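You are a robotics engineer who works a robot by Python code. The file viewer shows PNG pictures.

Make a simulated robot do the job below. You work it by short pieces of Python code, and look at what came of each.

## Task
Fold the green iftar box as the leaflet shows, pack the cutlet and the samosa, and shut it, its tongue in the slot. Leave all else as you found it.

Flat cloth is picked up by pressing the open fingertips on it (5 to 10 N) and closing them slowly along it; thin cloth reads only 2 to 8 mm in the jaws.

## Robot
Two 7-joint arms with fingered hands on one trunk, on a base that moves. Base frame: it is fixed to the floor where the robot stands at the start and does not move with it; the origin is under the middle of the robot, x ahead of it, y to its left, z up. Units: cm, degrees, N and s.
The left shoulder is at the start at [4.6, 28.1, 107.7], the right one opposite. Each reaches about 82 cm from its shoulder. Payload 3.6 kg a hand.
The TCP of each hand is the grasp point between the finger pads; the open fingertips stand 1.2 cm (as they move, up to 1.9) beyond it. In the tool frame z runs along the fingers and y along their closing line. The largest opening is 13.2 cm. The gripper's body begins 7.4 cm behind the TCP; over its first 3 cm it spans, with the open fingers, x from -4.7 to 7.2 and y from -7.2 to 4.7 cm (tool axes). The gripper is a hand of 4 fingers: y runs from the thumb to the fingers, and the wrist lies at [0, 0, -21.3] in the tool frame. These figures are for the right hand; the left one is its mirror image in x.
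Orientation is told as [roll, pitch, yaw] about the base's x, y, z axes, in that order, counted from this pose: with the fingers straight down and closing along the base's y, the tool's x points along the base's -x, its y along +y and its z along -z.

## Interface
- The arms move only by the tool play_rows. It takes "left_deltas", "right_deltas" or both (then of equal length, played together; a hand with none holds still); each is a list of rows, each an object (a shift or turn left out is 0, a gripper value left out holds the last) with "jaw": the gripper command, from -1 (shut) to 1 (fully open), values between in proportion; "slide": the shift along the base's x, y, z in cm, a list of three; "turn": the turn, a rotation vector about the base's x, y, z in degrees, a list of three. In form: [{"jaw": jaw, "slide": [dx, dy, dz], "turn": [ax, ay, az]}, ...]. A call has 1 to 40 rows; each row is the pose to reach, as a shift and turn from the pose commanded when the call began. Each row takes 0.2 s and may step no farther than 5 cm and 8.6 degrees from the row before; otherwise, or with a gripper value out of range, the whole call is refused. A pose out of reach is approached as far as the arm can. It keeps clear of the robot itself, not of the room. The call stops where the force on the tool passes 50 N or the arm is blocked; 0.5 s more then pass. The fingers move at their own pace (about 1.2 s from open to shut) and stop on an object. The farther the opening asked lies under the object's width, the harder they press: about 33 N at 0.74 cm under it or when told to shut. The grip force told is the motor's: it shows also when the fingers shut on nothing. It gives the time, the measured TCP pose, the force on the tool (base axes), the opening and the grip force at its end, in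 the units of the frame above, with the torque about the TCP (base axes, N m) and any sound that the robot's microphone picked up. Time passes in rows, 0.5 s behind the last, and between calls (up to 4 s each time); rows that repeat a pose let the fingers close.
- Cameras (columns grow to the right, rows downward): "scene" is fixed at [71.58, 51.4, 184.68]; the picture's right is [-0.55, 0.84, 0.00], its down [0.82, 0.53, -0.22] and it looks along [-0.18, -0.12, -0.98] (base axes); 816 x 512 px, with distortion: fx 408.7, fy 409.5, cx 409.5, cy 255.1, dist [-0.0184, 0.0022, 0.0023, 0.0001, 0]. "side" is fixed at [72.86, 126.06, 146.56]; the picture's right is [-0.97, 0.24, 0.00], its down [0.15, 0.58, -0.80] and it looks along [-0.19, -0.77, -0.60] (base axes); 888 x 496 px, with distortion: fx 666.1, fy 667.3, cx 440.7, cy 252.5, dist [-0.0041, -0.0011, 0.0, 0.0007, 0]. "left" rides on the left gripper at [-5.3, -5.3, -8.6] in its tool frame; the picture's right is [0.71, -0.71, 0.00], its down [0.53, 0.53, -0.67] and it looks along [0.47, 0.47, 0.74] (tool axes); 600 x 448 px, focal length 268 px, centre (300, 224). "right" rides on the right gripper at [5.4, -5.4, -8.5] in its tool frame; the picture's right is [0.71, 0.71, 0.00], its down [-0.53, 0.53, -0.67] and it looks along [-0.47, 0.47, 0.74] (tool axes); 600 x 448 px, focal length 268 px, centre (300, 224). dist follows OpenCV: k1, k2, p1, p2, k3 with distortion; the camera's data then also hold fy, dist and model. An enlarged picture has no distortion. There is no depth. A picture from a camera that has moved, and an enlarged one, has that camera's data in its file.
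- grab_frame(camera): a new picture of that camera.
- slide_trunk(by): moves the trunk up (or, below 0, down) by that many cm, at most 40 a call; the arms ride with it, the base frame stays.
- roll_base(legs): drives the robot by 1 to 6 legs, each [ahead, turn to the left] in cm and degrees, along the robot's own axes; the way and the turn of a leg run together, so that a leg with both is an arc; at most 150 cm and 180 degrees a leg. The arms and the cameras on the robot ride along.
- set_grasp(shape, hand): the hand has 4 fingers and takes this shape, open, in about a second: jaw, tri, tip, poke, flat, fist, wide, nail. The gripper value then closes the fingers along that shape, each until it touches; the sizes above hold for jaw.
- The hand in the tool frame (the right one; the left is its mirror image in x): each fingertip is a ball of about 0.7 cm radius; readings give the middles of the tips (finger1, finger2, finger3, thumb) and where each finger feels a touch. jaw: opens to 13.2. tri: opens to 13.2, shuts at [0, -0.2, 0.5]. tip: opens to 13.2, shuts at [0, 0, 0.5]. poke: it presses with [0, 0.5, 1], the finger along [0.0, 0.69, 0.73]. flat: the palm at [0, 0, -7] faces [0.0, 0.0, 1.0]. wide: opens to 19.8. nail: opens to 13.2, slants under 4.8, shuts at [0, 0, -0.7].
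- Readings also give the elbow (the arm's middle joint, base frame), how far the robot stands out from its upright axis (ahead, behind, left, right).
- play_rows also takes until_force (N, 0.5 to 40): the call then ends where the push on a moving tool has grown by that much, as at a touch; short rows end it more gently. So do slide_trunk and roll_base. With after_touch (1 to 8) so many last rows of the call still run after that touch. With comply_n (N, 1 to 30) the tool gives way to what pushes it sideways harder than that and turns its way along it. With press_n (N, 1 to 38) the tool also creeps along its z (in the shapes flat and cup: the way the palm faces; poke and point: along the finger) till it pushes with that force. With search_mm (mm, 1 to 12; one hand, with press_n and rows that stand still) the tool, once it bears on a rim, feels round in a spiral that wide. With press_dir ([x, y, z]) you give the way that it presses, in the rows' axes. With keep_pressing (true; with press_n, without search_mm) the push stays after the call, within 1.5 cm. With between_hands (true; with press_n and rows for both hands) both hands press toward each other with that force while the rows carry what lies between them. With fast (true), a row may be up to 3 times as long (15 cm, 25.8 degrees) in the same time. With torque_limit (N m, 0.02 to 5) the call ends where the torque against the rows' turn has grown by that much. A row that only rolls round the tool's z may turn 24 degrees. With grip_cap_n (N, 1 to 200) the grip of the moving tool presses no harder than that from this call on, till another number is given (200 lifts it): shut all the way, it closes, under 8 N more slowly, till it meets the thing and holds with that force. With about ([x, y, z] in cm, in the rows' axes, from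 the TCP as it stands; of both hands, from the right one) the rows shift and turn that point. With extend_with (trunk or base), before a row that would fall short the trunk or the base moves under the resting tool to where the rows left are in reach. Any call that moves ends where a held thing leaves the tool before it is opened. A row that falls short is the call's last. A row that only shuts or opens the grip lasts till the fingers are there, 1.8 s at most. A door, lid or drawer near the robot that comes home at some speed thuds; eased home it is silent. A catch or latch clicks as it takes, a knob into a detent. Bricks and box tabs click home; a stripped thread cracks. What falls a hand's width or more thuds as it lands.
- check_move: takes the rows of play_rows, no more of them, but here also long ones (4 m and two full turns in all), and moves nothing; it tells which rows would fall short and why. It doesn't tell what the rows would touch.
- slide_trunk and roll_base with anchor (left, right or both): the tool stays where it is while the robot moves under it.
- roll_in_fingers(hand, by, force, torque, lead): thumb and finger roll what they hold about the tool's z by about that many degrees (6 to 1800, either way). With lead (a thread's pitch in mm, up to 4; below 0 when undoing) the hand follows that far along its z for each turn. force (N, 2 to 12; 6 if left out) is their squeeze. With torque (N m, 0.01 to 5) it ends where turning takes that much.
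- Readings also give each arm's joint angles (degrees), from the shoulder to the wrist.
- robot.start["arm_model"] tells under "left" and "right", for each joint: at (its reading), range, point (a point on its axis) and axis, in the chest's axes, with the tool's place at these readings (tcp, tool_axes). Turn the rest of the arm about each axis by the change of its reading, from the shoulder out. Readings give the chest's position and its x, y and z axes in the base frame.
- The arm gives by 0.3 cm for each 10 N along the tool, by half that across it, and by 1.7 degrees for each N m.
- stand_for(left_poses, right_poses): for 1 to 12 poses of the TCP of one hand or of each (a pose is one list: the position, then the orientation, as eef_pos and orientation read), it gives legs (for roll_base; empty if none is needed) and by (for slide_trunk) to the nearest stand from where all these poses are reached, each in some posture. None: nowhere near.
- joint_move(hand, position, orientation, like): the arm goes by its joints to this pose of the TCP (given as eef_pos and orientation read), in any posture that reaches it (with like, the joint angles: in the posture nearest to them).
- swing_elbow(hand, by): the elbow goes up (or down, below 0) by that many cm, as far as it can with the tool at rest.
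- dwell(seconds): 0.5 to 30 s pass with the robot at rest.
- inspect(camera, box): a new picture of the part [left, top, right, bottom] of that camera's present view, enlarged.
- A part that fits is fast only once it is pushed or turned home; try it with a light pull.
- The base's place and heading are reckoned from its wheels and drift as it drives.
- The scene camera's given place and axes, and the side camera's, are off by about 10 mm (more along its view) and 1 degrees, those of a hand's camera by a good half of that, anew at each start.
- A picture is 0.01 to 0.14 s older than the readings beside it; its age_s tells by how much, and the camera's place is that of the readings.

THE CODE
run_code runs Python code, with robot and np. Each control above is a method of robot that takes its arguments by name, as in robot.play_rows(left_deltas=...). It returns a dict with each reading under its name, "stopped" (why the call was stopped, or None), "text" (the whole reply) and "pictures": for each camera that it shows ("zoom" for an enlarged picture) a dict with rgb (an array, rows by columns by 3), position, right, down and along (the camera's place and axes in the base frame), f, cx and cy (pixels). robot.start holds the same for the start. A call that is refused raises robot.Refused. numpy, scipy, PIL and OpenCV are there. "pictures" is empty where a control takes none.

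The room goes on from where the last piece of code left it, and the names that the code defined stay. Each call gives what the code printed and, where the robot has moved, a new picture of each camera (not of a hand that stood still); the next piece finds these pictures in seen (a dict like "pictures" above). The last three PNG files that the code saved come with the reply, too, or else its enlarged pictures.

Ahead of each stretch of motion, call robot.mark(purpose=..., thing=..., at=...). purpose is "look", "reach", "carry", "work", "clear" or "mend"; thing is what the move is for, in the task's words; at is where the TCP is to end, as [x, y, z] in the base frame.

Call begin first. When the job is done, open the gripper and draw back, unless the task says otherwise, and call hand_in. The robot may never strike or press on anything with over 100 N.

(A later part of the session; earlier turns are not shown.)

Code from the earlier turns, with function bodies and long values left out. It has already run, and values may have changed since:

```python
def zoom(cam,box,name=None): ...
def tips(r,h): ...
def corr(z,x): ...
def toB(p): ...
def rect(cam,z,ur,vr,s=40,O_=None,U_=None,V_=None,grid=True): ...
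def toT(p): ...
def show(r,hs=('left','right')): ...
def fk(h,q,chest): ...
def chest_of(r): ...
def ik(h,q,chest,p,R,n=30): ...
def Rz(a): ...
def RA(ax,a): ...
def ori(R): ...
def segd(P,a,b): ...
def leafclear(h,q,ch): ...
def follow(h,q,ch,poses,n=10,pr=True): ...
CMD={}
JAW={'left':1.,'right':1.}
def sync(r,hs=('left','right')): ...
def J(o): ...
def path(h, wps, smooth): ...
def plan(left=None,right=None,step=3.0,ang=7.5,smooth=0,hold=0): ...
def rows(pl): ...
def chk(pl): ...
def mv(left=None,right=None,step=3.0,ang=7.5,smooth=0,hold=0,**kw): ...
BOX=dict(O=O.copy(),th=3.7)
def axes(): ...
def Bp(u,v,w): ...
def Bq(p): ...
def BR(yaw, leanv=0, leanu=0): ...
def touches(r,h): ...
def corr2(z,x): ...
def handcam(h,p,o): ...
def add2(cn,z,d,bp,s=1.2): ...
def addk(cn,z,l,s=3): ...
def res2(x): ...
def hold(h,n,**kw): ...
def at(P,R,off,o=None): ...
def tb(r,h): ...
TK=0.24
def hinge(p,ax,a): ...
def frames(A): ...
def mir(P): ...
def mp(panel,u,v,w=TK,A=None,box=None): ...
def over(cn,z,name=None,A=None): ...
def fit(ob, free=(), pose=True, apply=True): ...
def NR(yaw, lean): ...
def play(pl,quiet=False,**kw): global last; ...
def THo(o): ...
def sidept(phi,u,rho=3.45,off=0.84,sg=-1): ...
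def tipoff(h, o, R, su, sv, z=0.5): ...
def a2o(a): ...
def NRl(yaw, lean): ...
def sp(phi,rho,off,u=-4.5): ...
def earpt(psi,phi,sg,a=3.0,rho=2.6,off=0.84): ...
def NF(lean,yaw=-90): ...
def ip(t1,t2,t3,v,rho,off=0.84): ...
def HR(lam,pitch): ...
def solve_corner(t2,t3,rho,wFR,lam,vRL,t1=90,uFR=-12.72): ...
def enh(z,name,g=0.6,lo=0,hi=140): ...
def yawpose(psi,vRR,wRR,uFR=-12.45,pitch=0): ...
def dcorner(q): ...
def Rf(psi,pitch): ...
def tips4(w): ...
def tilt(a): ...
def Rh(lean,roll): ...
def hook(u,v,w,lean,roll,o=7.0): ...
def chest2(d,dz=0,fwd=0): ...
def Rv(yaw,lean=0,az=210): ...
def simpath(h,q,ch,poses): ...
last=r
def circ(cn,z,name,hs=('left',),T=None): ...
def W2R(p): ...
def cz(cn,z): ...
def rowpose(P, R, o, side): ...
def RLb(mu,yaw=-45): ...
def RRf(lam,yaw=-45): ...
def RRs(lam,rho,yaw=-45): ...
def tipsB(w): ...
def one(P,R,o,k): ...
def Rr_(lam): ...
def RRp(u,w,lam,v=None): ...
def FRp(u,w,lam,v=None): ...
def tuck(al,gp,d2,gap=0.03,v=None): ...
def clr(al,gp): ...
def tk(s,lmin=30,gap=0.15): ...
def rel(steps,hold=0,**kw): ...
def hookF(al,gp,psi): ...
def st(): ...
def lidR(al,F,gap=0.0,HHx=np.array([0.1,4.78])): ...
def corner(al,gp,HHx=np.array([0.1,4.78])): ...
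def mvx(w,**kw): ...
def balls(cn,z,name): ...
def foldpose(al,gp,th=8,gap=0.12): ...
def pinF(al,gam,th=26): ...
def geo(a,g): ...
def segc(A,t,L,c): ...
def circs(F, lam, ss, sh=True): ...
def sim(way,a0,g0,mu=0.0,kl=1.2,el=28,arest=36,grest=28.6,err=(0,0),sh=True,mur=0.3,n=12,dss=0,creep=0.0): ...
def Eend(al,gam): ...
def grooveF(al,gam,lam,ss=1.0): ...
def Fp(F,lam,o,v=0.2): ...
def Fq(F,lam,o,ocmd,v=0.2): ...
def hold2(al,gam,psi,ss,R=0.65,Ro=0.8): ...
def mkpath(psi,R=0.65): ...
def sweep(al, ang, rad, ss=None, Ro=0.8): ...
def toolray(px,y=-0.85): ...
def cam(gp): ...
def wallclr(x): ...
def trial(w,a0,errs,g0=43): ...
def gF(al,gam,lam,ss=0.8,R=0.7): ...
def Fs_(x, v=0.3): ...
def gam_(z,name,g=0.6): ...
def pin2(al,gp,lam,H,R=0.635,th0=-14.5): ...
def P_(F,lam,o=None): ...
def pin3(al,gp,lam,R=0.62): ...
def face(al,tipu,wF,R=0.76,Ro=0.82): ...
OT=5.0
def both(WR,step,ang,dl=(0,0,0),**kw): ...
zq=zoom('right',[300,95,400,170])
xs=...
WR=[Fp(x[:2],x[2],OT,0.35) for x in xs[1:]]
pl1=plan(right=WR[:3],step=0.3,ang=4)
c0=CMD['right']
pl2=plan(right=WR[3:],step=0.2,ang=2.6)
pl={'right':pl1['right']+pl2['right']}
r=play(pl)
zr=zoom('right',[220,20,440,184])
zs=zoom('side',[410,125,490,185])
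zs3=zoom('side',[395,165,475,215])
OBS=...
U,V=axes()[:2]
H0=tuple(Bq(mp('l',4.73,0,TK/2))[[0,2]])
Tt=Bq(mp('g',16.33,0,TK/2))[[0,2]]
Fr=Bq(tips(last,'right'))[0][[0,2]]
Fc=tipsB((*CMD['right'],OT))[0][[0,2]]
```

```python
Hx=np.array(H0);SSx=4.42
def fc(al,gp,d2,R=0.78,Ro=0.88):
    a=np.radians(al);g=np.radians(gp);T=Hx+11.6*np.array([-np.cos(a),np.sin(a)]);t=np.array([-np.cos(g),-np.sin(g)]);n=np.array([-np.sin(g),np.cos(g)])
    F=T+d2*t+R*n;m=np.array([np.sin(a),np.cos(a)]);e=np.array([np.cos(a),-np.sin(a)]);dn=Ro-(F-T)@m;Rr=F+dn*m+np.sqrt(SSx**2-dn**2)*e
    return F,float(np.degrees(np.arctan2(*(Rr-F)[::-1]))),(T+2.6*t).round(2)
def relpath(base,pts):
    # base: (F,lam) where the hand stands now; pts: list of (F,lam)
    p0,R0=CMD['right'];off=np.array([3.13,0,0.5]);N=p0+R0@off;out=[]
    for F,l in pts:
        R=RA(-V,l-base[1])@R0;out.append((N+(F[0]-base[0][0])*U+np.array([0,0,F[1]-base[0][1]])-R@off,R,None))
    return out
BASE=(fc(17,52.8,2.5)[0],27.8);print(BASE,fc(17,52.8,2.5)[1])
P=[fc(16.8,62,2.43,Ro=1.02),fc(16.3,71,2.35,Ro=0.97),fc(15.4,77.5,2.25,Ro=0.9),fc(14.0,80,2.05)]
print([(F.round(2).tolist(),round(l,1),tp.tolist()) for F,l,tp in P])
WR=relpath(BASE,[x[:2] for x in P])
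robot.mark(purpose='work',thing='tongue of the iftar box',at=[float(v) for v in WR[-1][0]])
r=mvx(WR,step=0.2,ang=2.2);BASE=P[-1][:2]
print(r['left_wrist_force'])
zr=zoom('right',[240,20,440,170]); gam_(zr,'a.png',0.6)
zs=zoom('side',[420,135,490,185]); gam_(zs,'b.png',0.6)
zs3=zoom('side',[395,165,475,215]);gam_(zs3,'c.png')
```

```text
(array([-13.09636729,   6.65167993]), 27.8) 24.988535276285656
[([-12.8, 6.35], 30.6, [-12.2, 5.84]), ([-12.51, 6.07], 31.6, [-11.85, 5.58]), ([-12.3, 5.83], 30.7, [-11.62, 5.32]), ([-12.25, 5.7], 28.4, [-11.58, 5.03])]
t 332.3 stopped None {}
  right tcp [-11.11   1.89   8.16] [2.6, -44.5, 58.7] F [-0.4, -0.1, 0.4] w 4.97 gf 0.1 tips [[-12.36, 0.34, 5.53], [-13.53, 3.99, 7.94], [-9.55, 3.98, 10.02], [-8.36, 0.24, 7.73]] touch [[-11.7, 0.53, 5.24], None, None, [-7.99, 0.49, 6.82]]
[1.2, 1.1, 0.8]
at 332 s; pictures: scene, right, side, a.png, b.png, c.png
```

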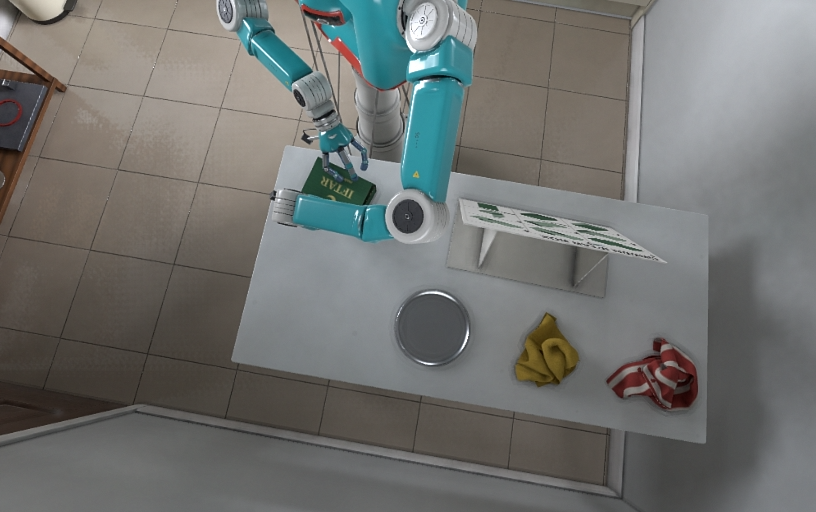

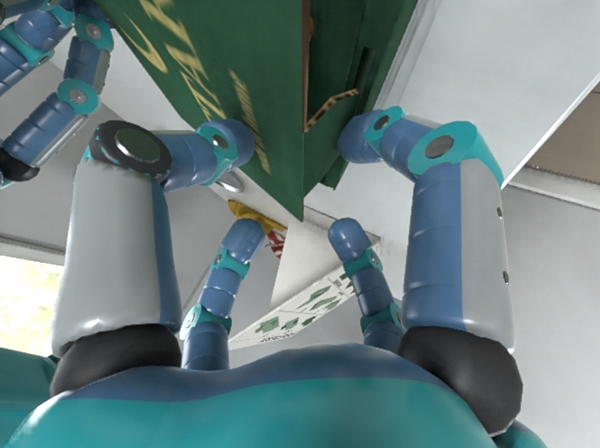

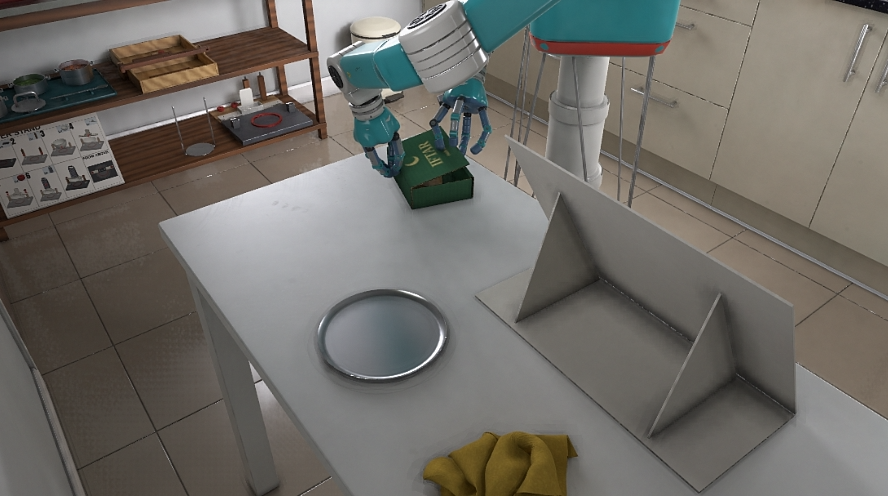

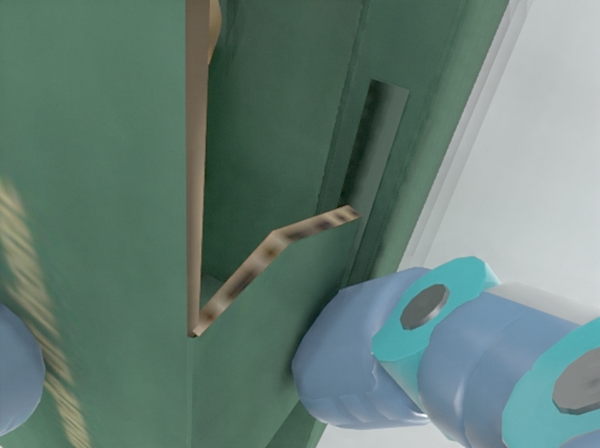

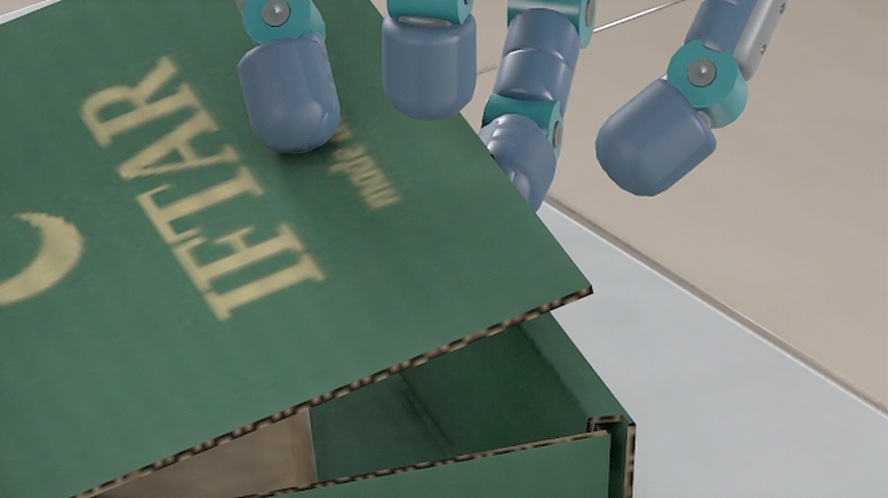

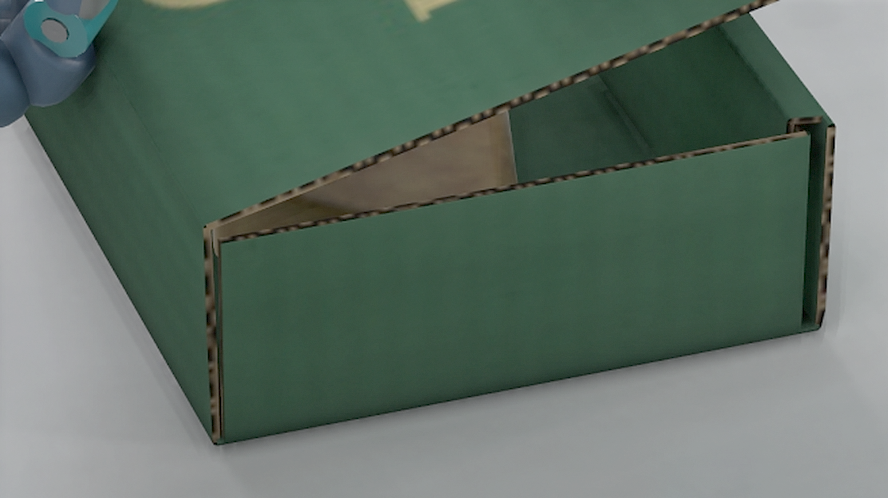

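```python
zq=zoom('right',[320,35,400,135]);gam_(zq,'a.png',0.55);print(zq['rgb'].shape,zq['f'],zq['cx'],zq['cy'])
OBS=[('side',zs3,{('sL',-0.04,12.49,0):(221,240),('sL',-11.46,12.49,0):(809,135),('f',-16.24,8.2,TK/2):(831,127),('f',-11.85,8.2,TK/2):(821,325),('b',4.73,8.1,TK/2):(208,228),('b',0.1,8.1,TK/2):(216,441)}),
 ('right',zr,{('g',16.33,-2.81,TK/2):(196,333),('g',17.52,-2.81,TK/2):(280,237),('g',18.91,-1.81,TK/2):(354,212),('st',-16.39,-3,0):(409,90),('st',-16.76,-3,0):(371,79)}),
 ('side',zs,{('l',16.33,8.1,TK/2):(591,291)})]
fit(OBS,free=('b','l','g'));U,V=axes()[:2];H0=tuple(Bq(mp('l',4.73,0,TK/2))[[0,2]]);st()
print('slot',Bq(mp('st',-16.39,0,0)).round(2),Bq(mp('st',-16.76,0,0)).round(2))
over('right',zq,'b.png');
```

```text
(448, 600, 3) 1199.6 31.2 846.7
pose [53.36 16.08] 5.75 {'b': 89.2, 'l': 77.5, 'g': 90.7} res [ 0.01 -0.03 -0.   -0.12 -0.01 -0.07 -0.03 -0.01 -0.02 -0.05  0.03 -0.04
 -0.01 -0.03  0.01  0.    0.   -0.01 -0.04  0.1  -0.05  0.08  0.02 -0.04]
al 13.4 gp 77.4 gam 90.7 T [-11.12   0.     7.46] tip [-11.68  -0.     4.94] F [-12.34   0.38   5.53] along -0.43 norm 0.65 psi -34.0
slot [-11.78   0.     4.66] [-11.41  -0.     4.7 ]
at 332 s; pictures: a.png, b.png
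```

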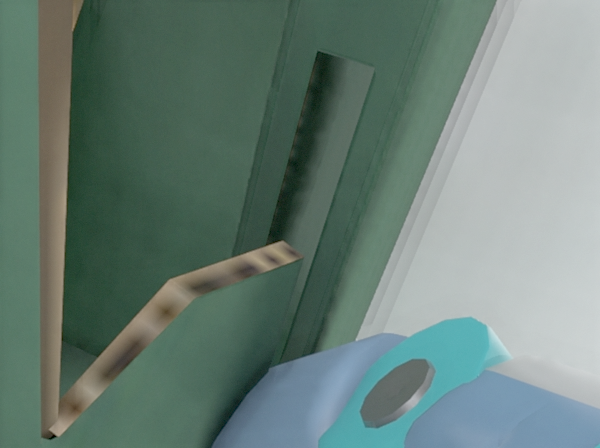

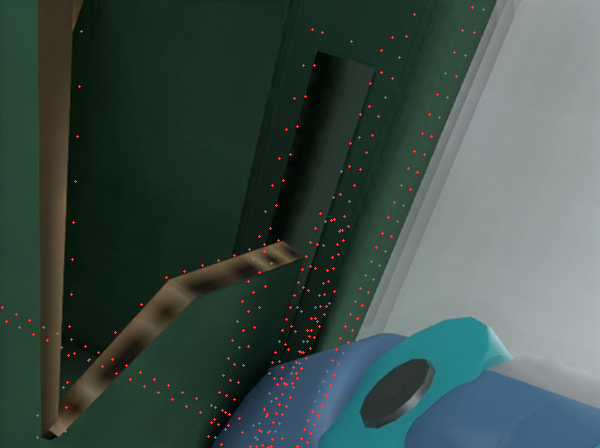

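```python
Hx=np.array(H0);SU=-11.61
def ins(al,wF,su=SU,R=0.78,Ro=0.78,back=0.0):
    a=np.radians(al);T=Hx+11.6*np.array([-np.cos(a),np.sin(a)]);dw=min(T[1]-4.58,2.53);g=np.arctan2(dw,T[0]-su);t=np.array([-np.cos(g),-np.sin(g)]);n=np.array([-np.sin(g),np.cos(g)])
    s=(wF-T[1]-R*n[1])/t[1];F=T+s*t+R*n-[back,0];m=np.array([np.sin(a),np.cos(a)]);e=np.array([np.cos(a),-np.sin(a)]);dn=Ro-(F-T)@m;Rr=F+dn*m+np.sqrt(SSx**2-dn**2)*e
    return F,float(np.degrees(np.arctan2(*(Rr-F)[::-1]))),round(float(np.degrees(g)),1),round(float(s),2),(T+2.6*t).round(2).tolist()
b=fc(13.4,77.4,2.15,Ro=0.78);BASE=(b[0],b[1]);print(BASE)
P=[ins(12.9,5.54),ins(12.0,5.55),ins(10.8,5.55)];print([(x[0].round(2).tolist(),round(x[1],1))+x[2:] for x in P])
WR=relpath(BASE,[x[:2] for x in P])
robot.mark(purpose='work',thing='tongue into the slot',at=[float(v) for v in WR[-1][0]])
r=mvx(WR,step=0.15,ang=1.6);BASE=P[-1][:2]
print(r['left_wrist_force'])
zq=zoom('right',[290,25,420,150]);gam_(zq,'a.png',0.55)
zs3=zoom('side',[395,150,490,215]);gam_(zs3,'b.png')
```

```text
(array([-12.34692876,   5.53971439]), 28.30629840358394)
[([-12.27, 5.54], 26.7, 79.5, 2.01, [-11.61, 4.81]), ([-12.25, 5.55], 24.2, 80.3, 1.8, [-11.62, 4.63]), ([-12.24, 5.55], 21.3, 80.8, 1.55, [-11.64, 4.39])]
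t 333.8 stopped None {}
  right tcp [-10.51   1.93   8.06] [9.6, -40.2, 53.8] F [-1.2, -0.1, 1.0] w 4.4 gf 1.6 tips [[-11.73, 0.62, 5.88], [-12.34, 3.68, 8.08], [-9.13, 3.54, 9.37], [-8.25, 0.62, 7.44]] touch [[-11.27, 0.81, 5.64], None, None, [-8.02, 0.65, 6.5]]
[0.8, 1.4, -0.2]
at 334 s; pictures: scene, right, side, a.png, b.png
```

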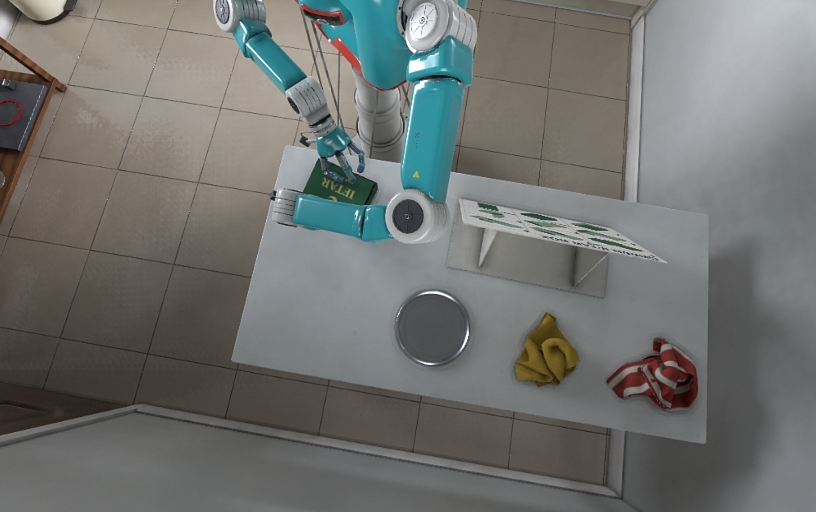

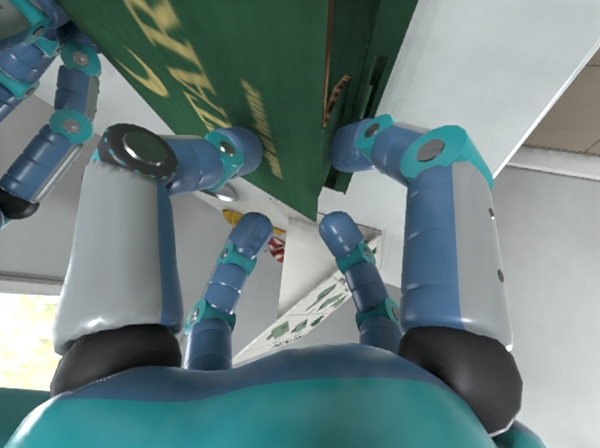

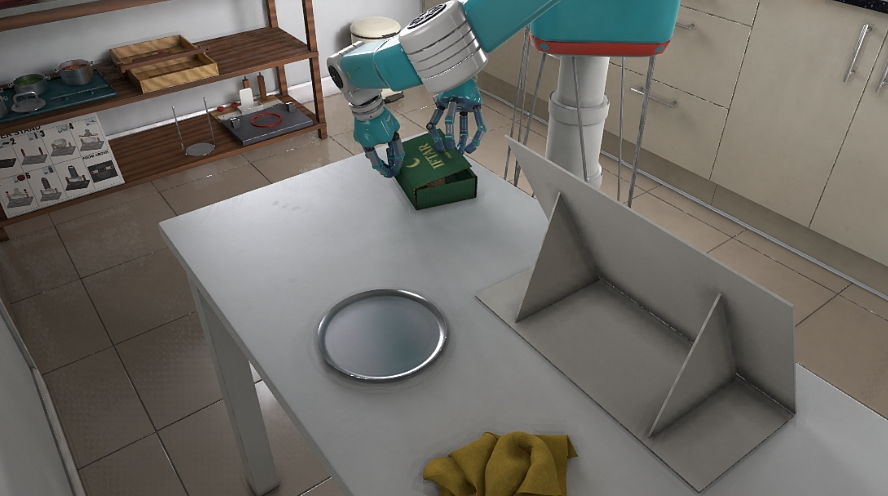

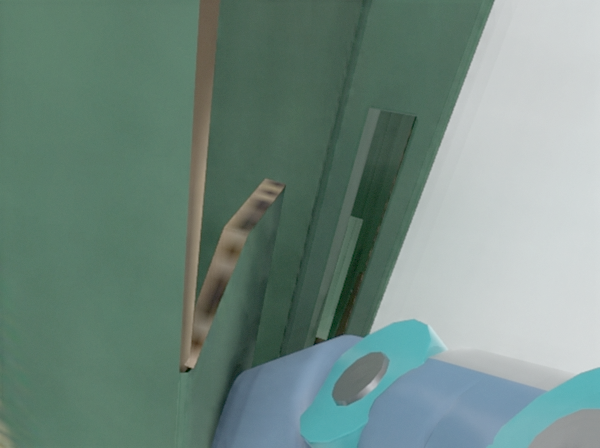

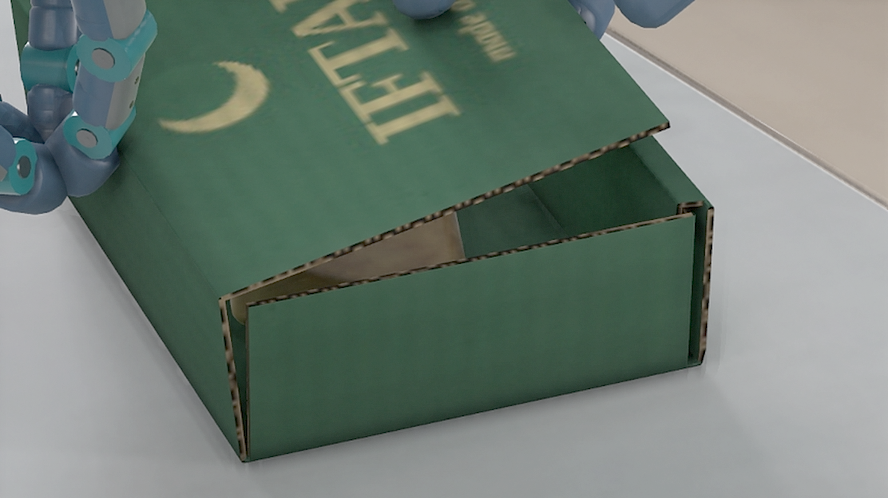

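```python
print(JAW,J(5.0));print(r['text'])
print('cmd',Bq(CMD['right'][0]).round(2),tipsB((*CMD['right'],5.0)).round(2).tolist())
zr=zoom('right',[240,20,440,170]); gam_(zr,'a.png',0.6)
zs3=zoom('side',[395,165,485,215]);gam_(zs3,'b.png')
zc=zoom('scene',[290,145,390,215]);gam_(zc,'c.png',0.7)
```

```text
{'left': np.float64(-1.0), 'right': np.float64(-0.24242424242424243)} -0.24242424242424243
clock: 333.8
left_eef_pos: [55.17, 16.32, 82.58]
left_orientation: [-11.0, 10.4, -39.1]
left_wrist_force: [0.8, 1.4, -0.2]
left_moment: [0.0, -0.03, -0.02]
left_width: 0.0
left_gripper_force: 19.8
left_shape: jaw
left_fingertips: [[-0.54, -0.02, 0.6], [-0.03, 0.62, 0.49], [0.51, -0.02, 0.66], [0.02, -0.44, 0.41]]
left_joint angles: [51.7, 54.5, -76.3, 97.7, 83.9, -71.4, 121.4]
left_elbow: [51.31, 41.99, 114.81]
right_eef_pos: [42.71, 16.94, 86.03]
right_orientation: [9.6, -40.2, 53.8]
right_wrist_force: [-1.2, -0.1, 1.0]
right_moment: [0.03, -0.02, -0.01]
right_width: 4.4
right_gripper_force: 1.6
right_shape: jaw
right_fingertips: [[2.78, -0.05, 0.51], [-0.07, 2.5, 0.46], [-2.47, -0.01, 0.37], [-0.01, -2.65, 0.38]]
right_touch: [[2.59, -0.34, 0.94], -, -, [0.46, -2.94, 1.18]]
right_joint angles: [43.3, -4.2, -75.9, 86.9, 35.8, -54.7, -73.1]
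right_elbow: [27.13, -23.02, 101.65]
right joints allow a turn about the tool's z of: [10.0, -120.0]
trunk travel left (down, up): [-52.0, 15.6]
robot x, y, heading: [12.08, 3.37, -18.4]
stands out: [47.7, 25.4, 55.5, 35.2]
chest position: [12.17, 3.56, 124.31]
chest axes: [[0.9481, -0.318, -0.008], [0.318, 0.9481, 0.0], [0.0075, -0.0025, 1.0]]
cmd [-10.4    1.99   8.02] [[-11.86, 0.48, 5.6], [-12.81, 4.11, 8.06], [-8.63, 4.1, 9.69], [-7.69, 0.46, 7.24]]
at 334 s; pictures: a.png, b.png, c.png
```

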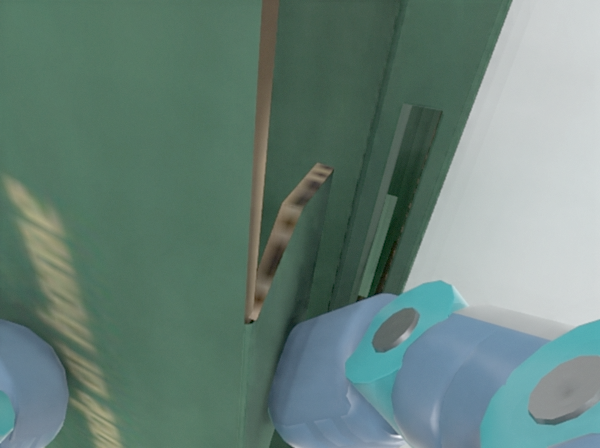

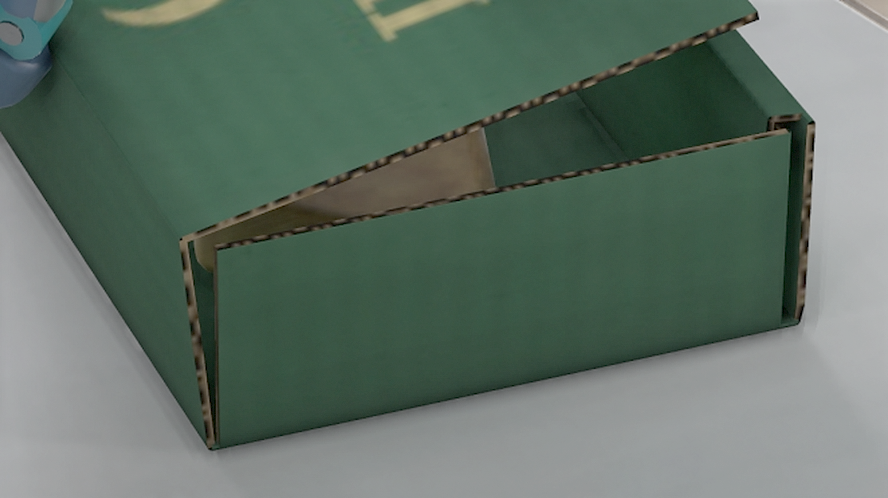

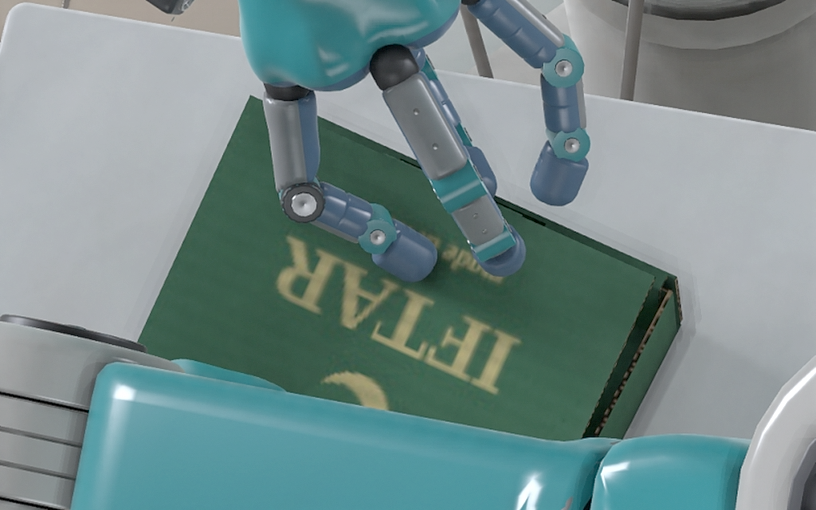

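```python
OBS=[('side',zs3,{('sL',-0.04,12.49,0):(217,249),('sL',-11.46,12.49,0):(790,133),('f',-16.24,8.2,TK/2):(811,124),('f',-11.85,8.2,TK/2):(800,321),('b',4.73,8.1,TK/2):(184,242),('b',0.1,8.1,TK/2):(212,447),('l',16.33,8.1,TK/2):(757,17)}),
 ('right',zr,{('g',16.33,-2.81,TK/2):(250,321),('g',17.52,-2.81,TK/2):(292,204),('g',18.91,-1.81,TK/2):(326,167),('st',-16.39,-3,0):(442,111),('st',-16.76,-3,0):(404,103)}),
 ('scene',zc,{('f',-16.24,8.2,0):(678,275),('l',16.33,-8.1,0):(250,95),('l',16.33,8.1,0):(655,277)})]
Bold=dict(BOX);fit(OBS,free=('b','l','g'));U,V=axes()[:2];H0=tuple(Bq(mp('l',4.73,0,TK/2))[[0,2]]);print('H0',np.round(H0,2));st()
print('slot',Bq(mp('st',-16.39,0,0)).round(2),Bq(mp('st',-16.76,0,0)).round(2),'tips',Bq(tips(last,'right')).round(2).tolist(),'left',Bq(tips(last,'left')).round(2).tolist())
balls('right',zr,'a.png');over('side',zs3,'b.png');over('scene',zc,'c.png');
```

```text
pose [52.91 16.67] 7.3 {'b': 84.3, 'l': 83.8, 'g': 102.2} res [ 0.    0.01  0.03 -0.01  0.03  0.06  0.02  0.1  -0.03  0.01 -0.01  0.03
  0.03 -0.05 -0.01 -0.08  0.01  0.02 -0.   -0.    0.01 -0.03 -0.   -0.02
 -0.01  0.05  0.01 -0.01 -0.03 -0.01]
H0 [0.56 4.76]
al 11.9 gp 90.3 gam 102.2 T [-10.79  -0.     7.15] tip [-10.78  -0.     4.57] F [-11.34   0.28   5.88] along -1.31 norm 0.44 psi -71.0
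slot [-11.78   0.     4.66] [-11.41   0.     4.7 ] tips [[-11.34, 0.28, 5.88], [-11.87, 3.37, 8.08], [-8.66, 3.14, 9.37], [-7.86, 0.19, 7.44]] left [[2.39, -1.04, 3.94], [2.52, -0.22, 4.02], [1.67, -0.29, 4.07], [1.78, -0.93, 4.3]]
at 334 s; pictures: a.png, b.png, c.png
```

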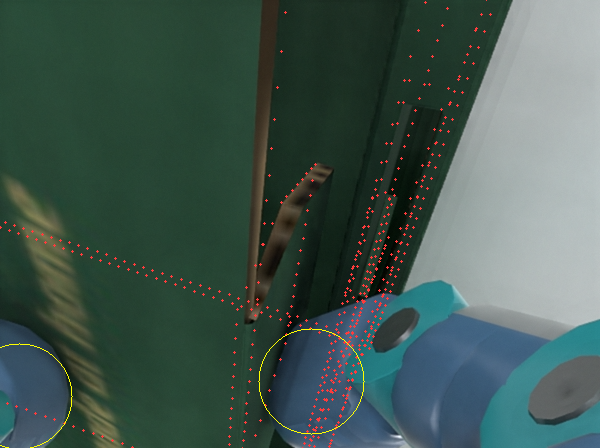

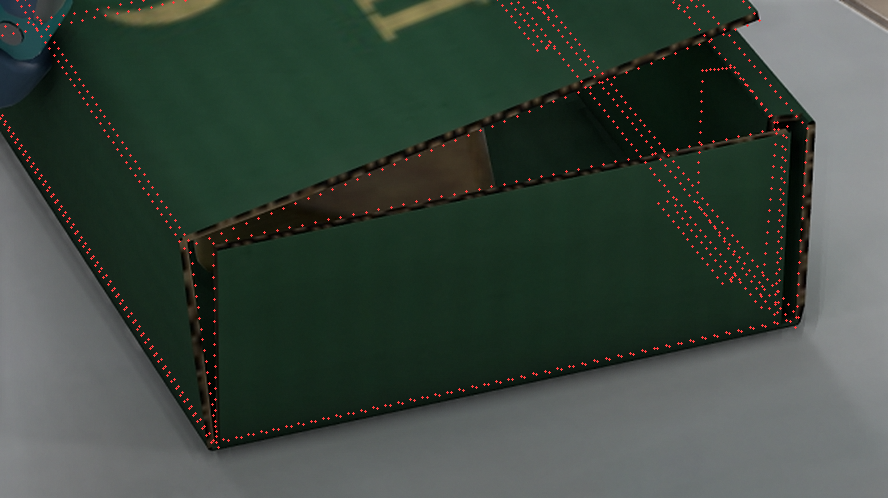

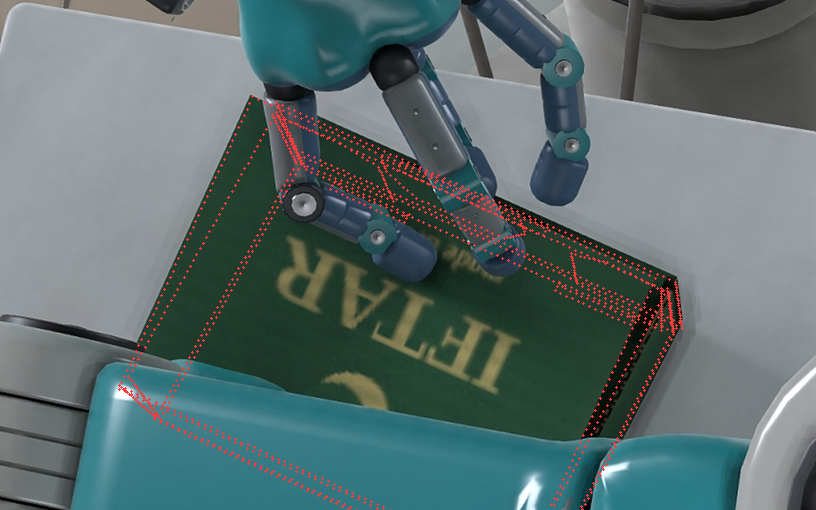

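```python
Hx=np.array(H0);SSx=(5.4/2+0.65)*2**.5
Fb_=fc(11.9,90.3,1.3,R=0.72)[0];p0,R0=CMD['right'];offP=np.array([2.78,0,0.5]);offO=np.array([3.35,0,0.5]);Nb=p0+R0@offP;lb=21.3
def PP(F,l,off,o):
    R=RA(-V,l-lb)@R0;return (Nb+(F[0]-Fb_[0])*U+np.array([0,0,F[1]-Fb_[1]])-R@off,R,J(o))
right=[];left=[];pL,RL0=CMD['left']
for da in(1.2,2.4,3.4):
    right.append(PP(fc(11.9+da,90.3-da,1.3,R=0.72)[0],lb-da,offP,5.0));left.append((pL,RL0,JAW['left']))
F1,l1,_=fc(15.3,83,1.4,R=0.74,Ro=1.0);right.append(PP(F1,l1,offO,5.4));left.append((pL,RL0,JAW['left']))
F2,l2,tp=fc(15.2,80,1.5,R=0.75,Ro=1.4);right.append(PP(F2,l2,offO,5.4));left.append((pL,RL0,JAW['left']))
for s in(0.16,0.32,0.47):
    right.append(PP(F2-[s,0],l2,offO,5.4));left.append((pL-s*U,RL0,JAW['left']))
print(Fb_.round(2),F1.round(2),round(l1,1),F2.round(2),round(l2,1),tp)
pl={'left':left,'right':right};rw=rows(pl)
for i in range(3): rw['right_deltas'][i].pop('jaw')
print([x.get('jaw') for x in rw['right_deltas']],[x.get('jaw') for x in rw['left_deltas']])
robot.mark(purpose='mend',thing='tongue into the slot',at=[float(v) for v in right[-1][0]])
r=robot.play_rows(**rw);last=r;JAW['right']=J(5.4);OT=5.4
print(r['clock'],r['stopped'],r['right_width'],r['right_gripper_force'],r['right_wrist_force'],r['left_wrist_force'],r['right_fingertips'],tb(r,'right'))
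if r['stopped'] is None: CMD['right']=right[-1][:2];CMD['left']=left[-1][:2]
zr=zoom('right',[240,20,440,170]); gam_(zr,'a.png',0.6)
zs3=zoom('side',[395,165,485,215]);gam_(zs3,'b.png')
zc=zoom('scene',[290,145,390,215]);gam_(zc,'c.png',0.7)
```

```text
[-11.5    5.85] [-11.53   6.52] 16.4 [-11.63   6.45] 23.5 [-11.08   5.24]
[None, None, None, -0.18181818181818177, -0.18181818181818177, -0.18181818181818177, -0.18181818181818177, -0.18181818181818177] [None, None, None, None, None, None, None, None]
336.0 None 5.39 0.1 [-0.1, 0.0, 0.6] [-0.1, 0.5, 0.0] [[3.51, -0.05, 0.55], [-0.05, 3.38, 0.49], [-3.38, 0.06, 0.61], [-0.04, -3.3, 0.51]] [[-11.6, 0.55, 5.69], None, None, None]
at 336 s; pictures: scene, right, left, side, a.png, b.png, c.png
```

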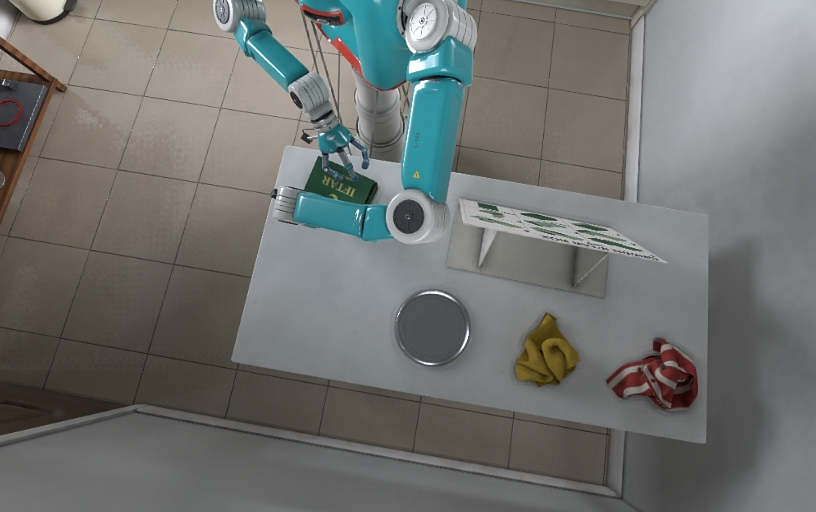

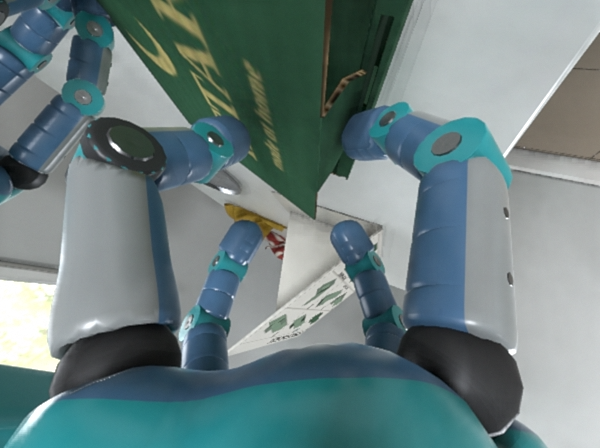

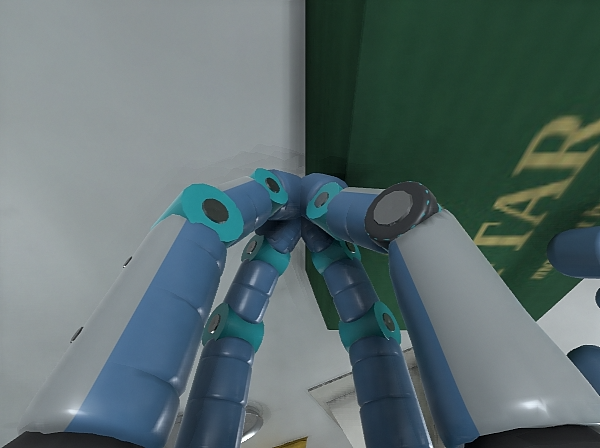

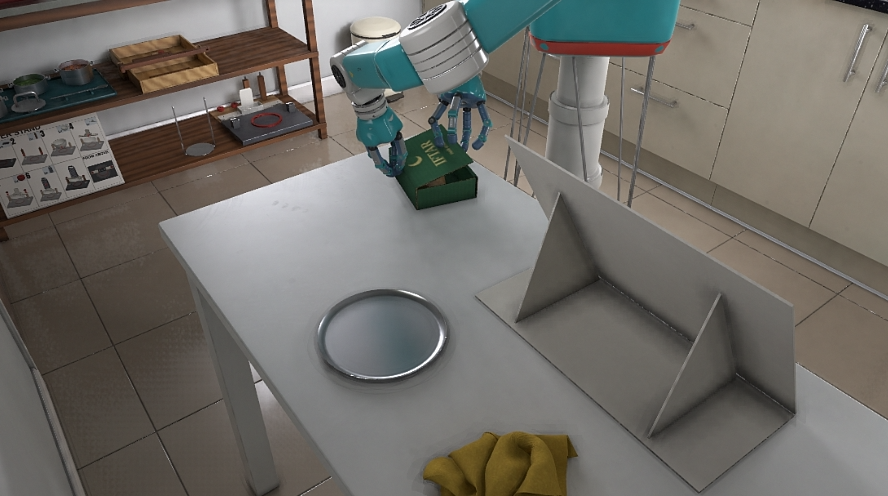

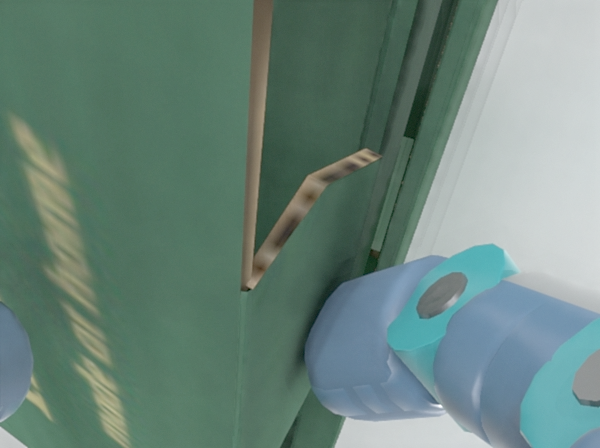

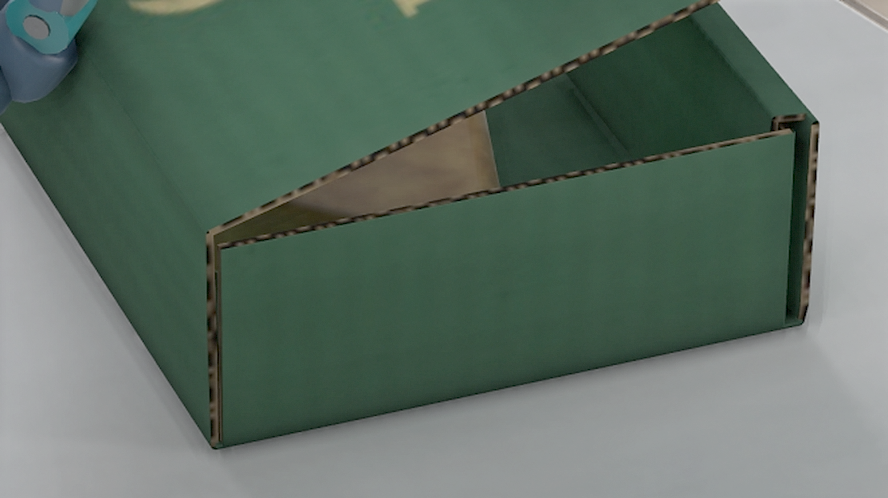

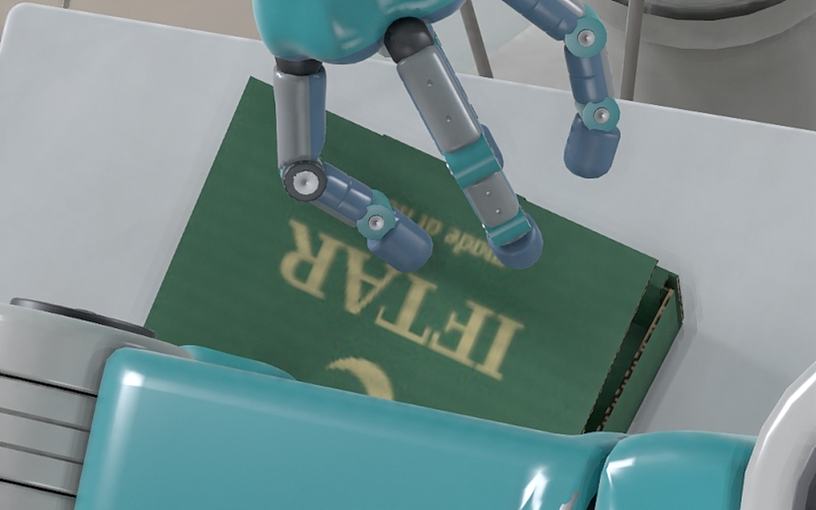

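```python
zq=zoom('right',[325,0,425,100]);gam_(zq,'a.png',0.5)
OBS=[('side',zs3,{('sL',-0.04,12.49,0):(221,248),('sL',-11.46,12.49,0):(794,133),('f',-16.24,8.2,TK/2):(815,124),('f',-11.85,8.2,TK/2):(804,321),('b',4.73,8.1,TK/2):(210,236),('b',0.1,8.1,TK/2):(216,446)}),
 ('right',zr,{('g',16.33,-2.81,TK/2):(248,287),('g',17.52,-2.81,TK/2):(317,180),('g',18.91,-1.81,TK/2):(373,153)}),
 ('scene',zc,{('f',-16.24,8.2,0):(679,274),('l',16.33,-8.1,0):(251,76),('l',16.33,8.1,0):(658,261)})]
Bold=dict(BOX);fit(OBS,free=('b','l','g'));U,V=axes()[:2];H0=tuple(Bq(mp('l',4.73,0,TK/2))[[0,2]]);print('H0',np.round(H0,2));st()
print('tips',Bq(tips(last,'right')).round(2).tolist())
over('right',zq,'b.png');balls('right',zr,'c.png')
```

```text
pose [52.84 16.65] 7.38 {'b': 89.7, 'l': 75.2, 'g': 98.6} res [ 0.    0.    0.02 -0.04  0.02  0.03  0.    0.07 -0.03 -0.01 -0.01  0.02
  0.1   0.    0.05  0.04 -0.04  0.02 -0.04 -0.   -0.03  0.09 -0.05 -0.02]
H0 [0.13 4.78]
al 15.1 gp 83.5 gam 98.6 T [-11.07  -0.     7.8 ] tip [-11.37  -0.     5.24] F [-12.12   0.33   6.22] along -0.89 norm 0.74 psi -50.0
tips [[-12.12, 0.33, 6.22], [-13.04, 4.34, 8.96], [-8.69, 4.25, 10.73], [-7.76, 0.31, 8.26]]
at 336 s; pictures: a.png, b.png, c.png
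```

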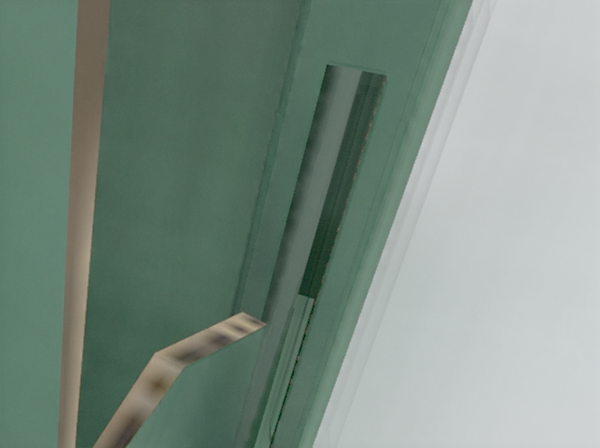

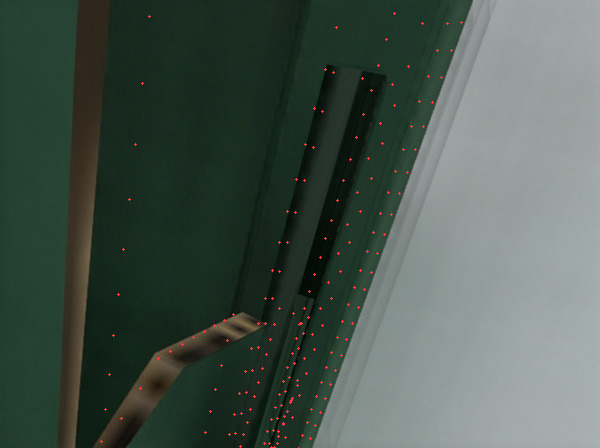

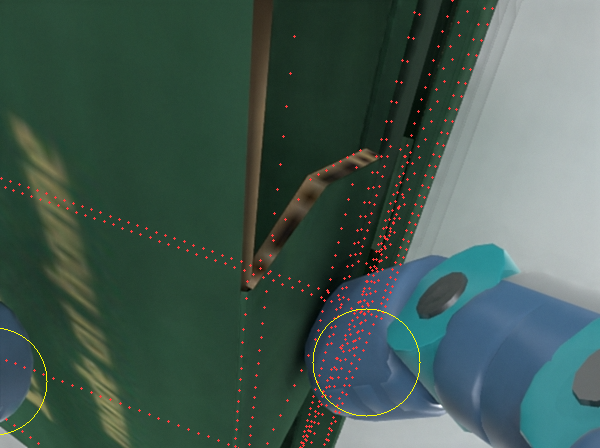

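```python
Hx=np.array(H0);SSx=4.8;SU=-11.63
def relpath(base,pts,rad=3.45):
    p0,R0=CMD['right'];off=np.array([rad,0,0.5]);N=p0+R0@off;out=[]
    for F,l in pts:
        R=RA(-V,l-base[1])@R0;out.append((N+(F[0]-base[0][0])*U+np.array([0,0,F[1]-base[0][1]])-R@off,R,None))
    return out
def drag(al,su,d2,R=0.8):
    a=np.radians(al);T=Hx+11.6*np.array([-np.cos(a),np.sin(a)]);dw=min(T[1]-4.62,2.54);gp=np.degrees(np.arctan2(dw,T[0]-su));return fc(al,gp,d2,R=R,Ro=0.85)+(round(gp,1),)
bs=fc(15.1,83.5,1.69,R=0.8);BASE=(bs[0],25.0);print(bs)
Q=[drag(14.0,SU+0.02,1.74),drag(13.0,SU,1.74),drag(12.2,SU,1.73),drag(11.2,SU,1.73)];print([(q[0].round(2).tolist(),round(q[1],1),q[2].tolist(),q[3]) for q in Q])
pts=[(q[0],l) for q,l in zip(Q,(25,25,25,25.3))]
WR=relpath(BASE,pts)
robot.mark(purpose='work',thing='tongue into the slot',at=[float(v) for v in WR[-1][0]])
r=mvx(WR,step=0.14,ang=1.6);BASE=pts[-1]
print(r['left_wrist_force'])
zq=zoom('right',[320,10,420,110]);gam_(zq,'a.png',0.5)
zr=zoom('right',[240,20,440,170]); gam_(zr,'b.png',0.6)
zs3=zoom('side',[395,165,485,215]);gam_(zs3,'c.png')
```

```text
(array([-12.05864392,   6.21319965]), 18.705855205280226, array([-11.37,   5.22]))
[([-12.24, 6.03], 19.3, [-11.61, 5.03], np.float64(79.3)), ([-12.27, 5.82], 20.2, [-11.63, 4.83], np.float64(79.9)), ([-12.28, 5.65], 20.8, [-11.63, 4.67], np.float64(80.6)), ([-12.31, 5.45], 21.7, [-11.65, 4.46], np.float64(81.1))]
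t 337.6 stopped None {}
  right tcp [-10.78   1.93   8.31] [7.7, -41.8, 54.9] F [-1.0, -0.2, -0.1] w 5.39 gf 0.0 tips [[-12.33, 0.39, 5.67], [-13.26, 4.28, 8.32], [-8.92, 4.17, 10.12], [-7.98, 0.25, 7.63]] touch [[-11.76, 0.58, 5.0], None, None, None]
[1.3, 0.0, 1.5]
at 338 s; pictures: scene, right, side, a.png, b.png, c.png
```

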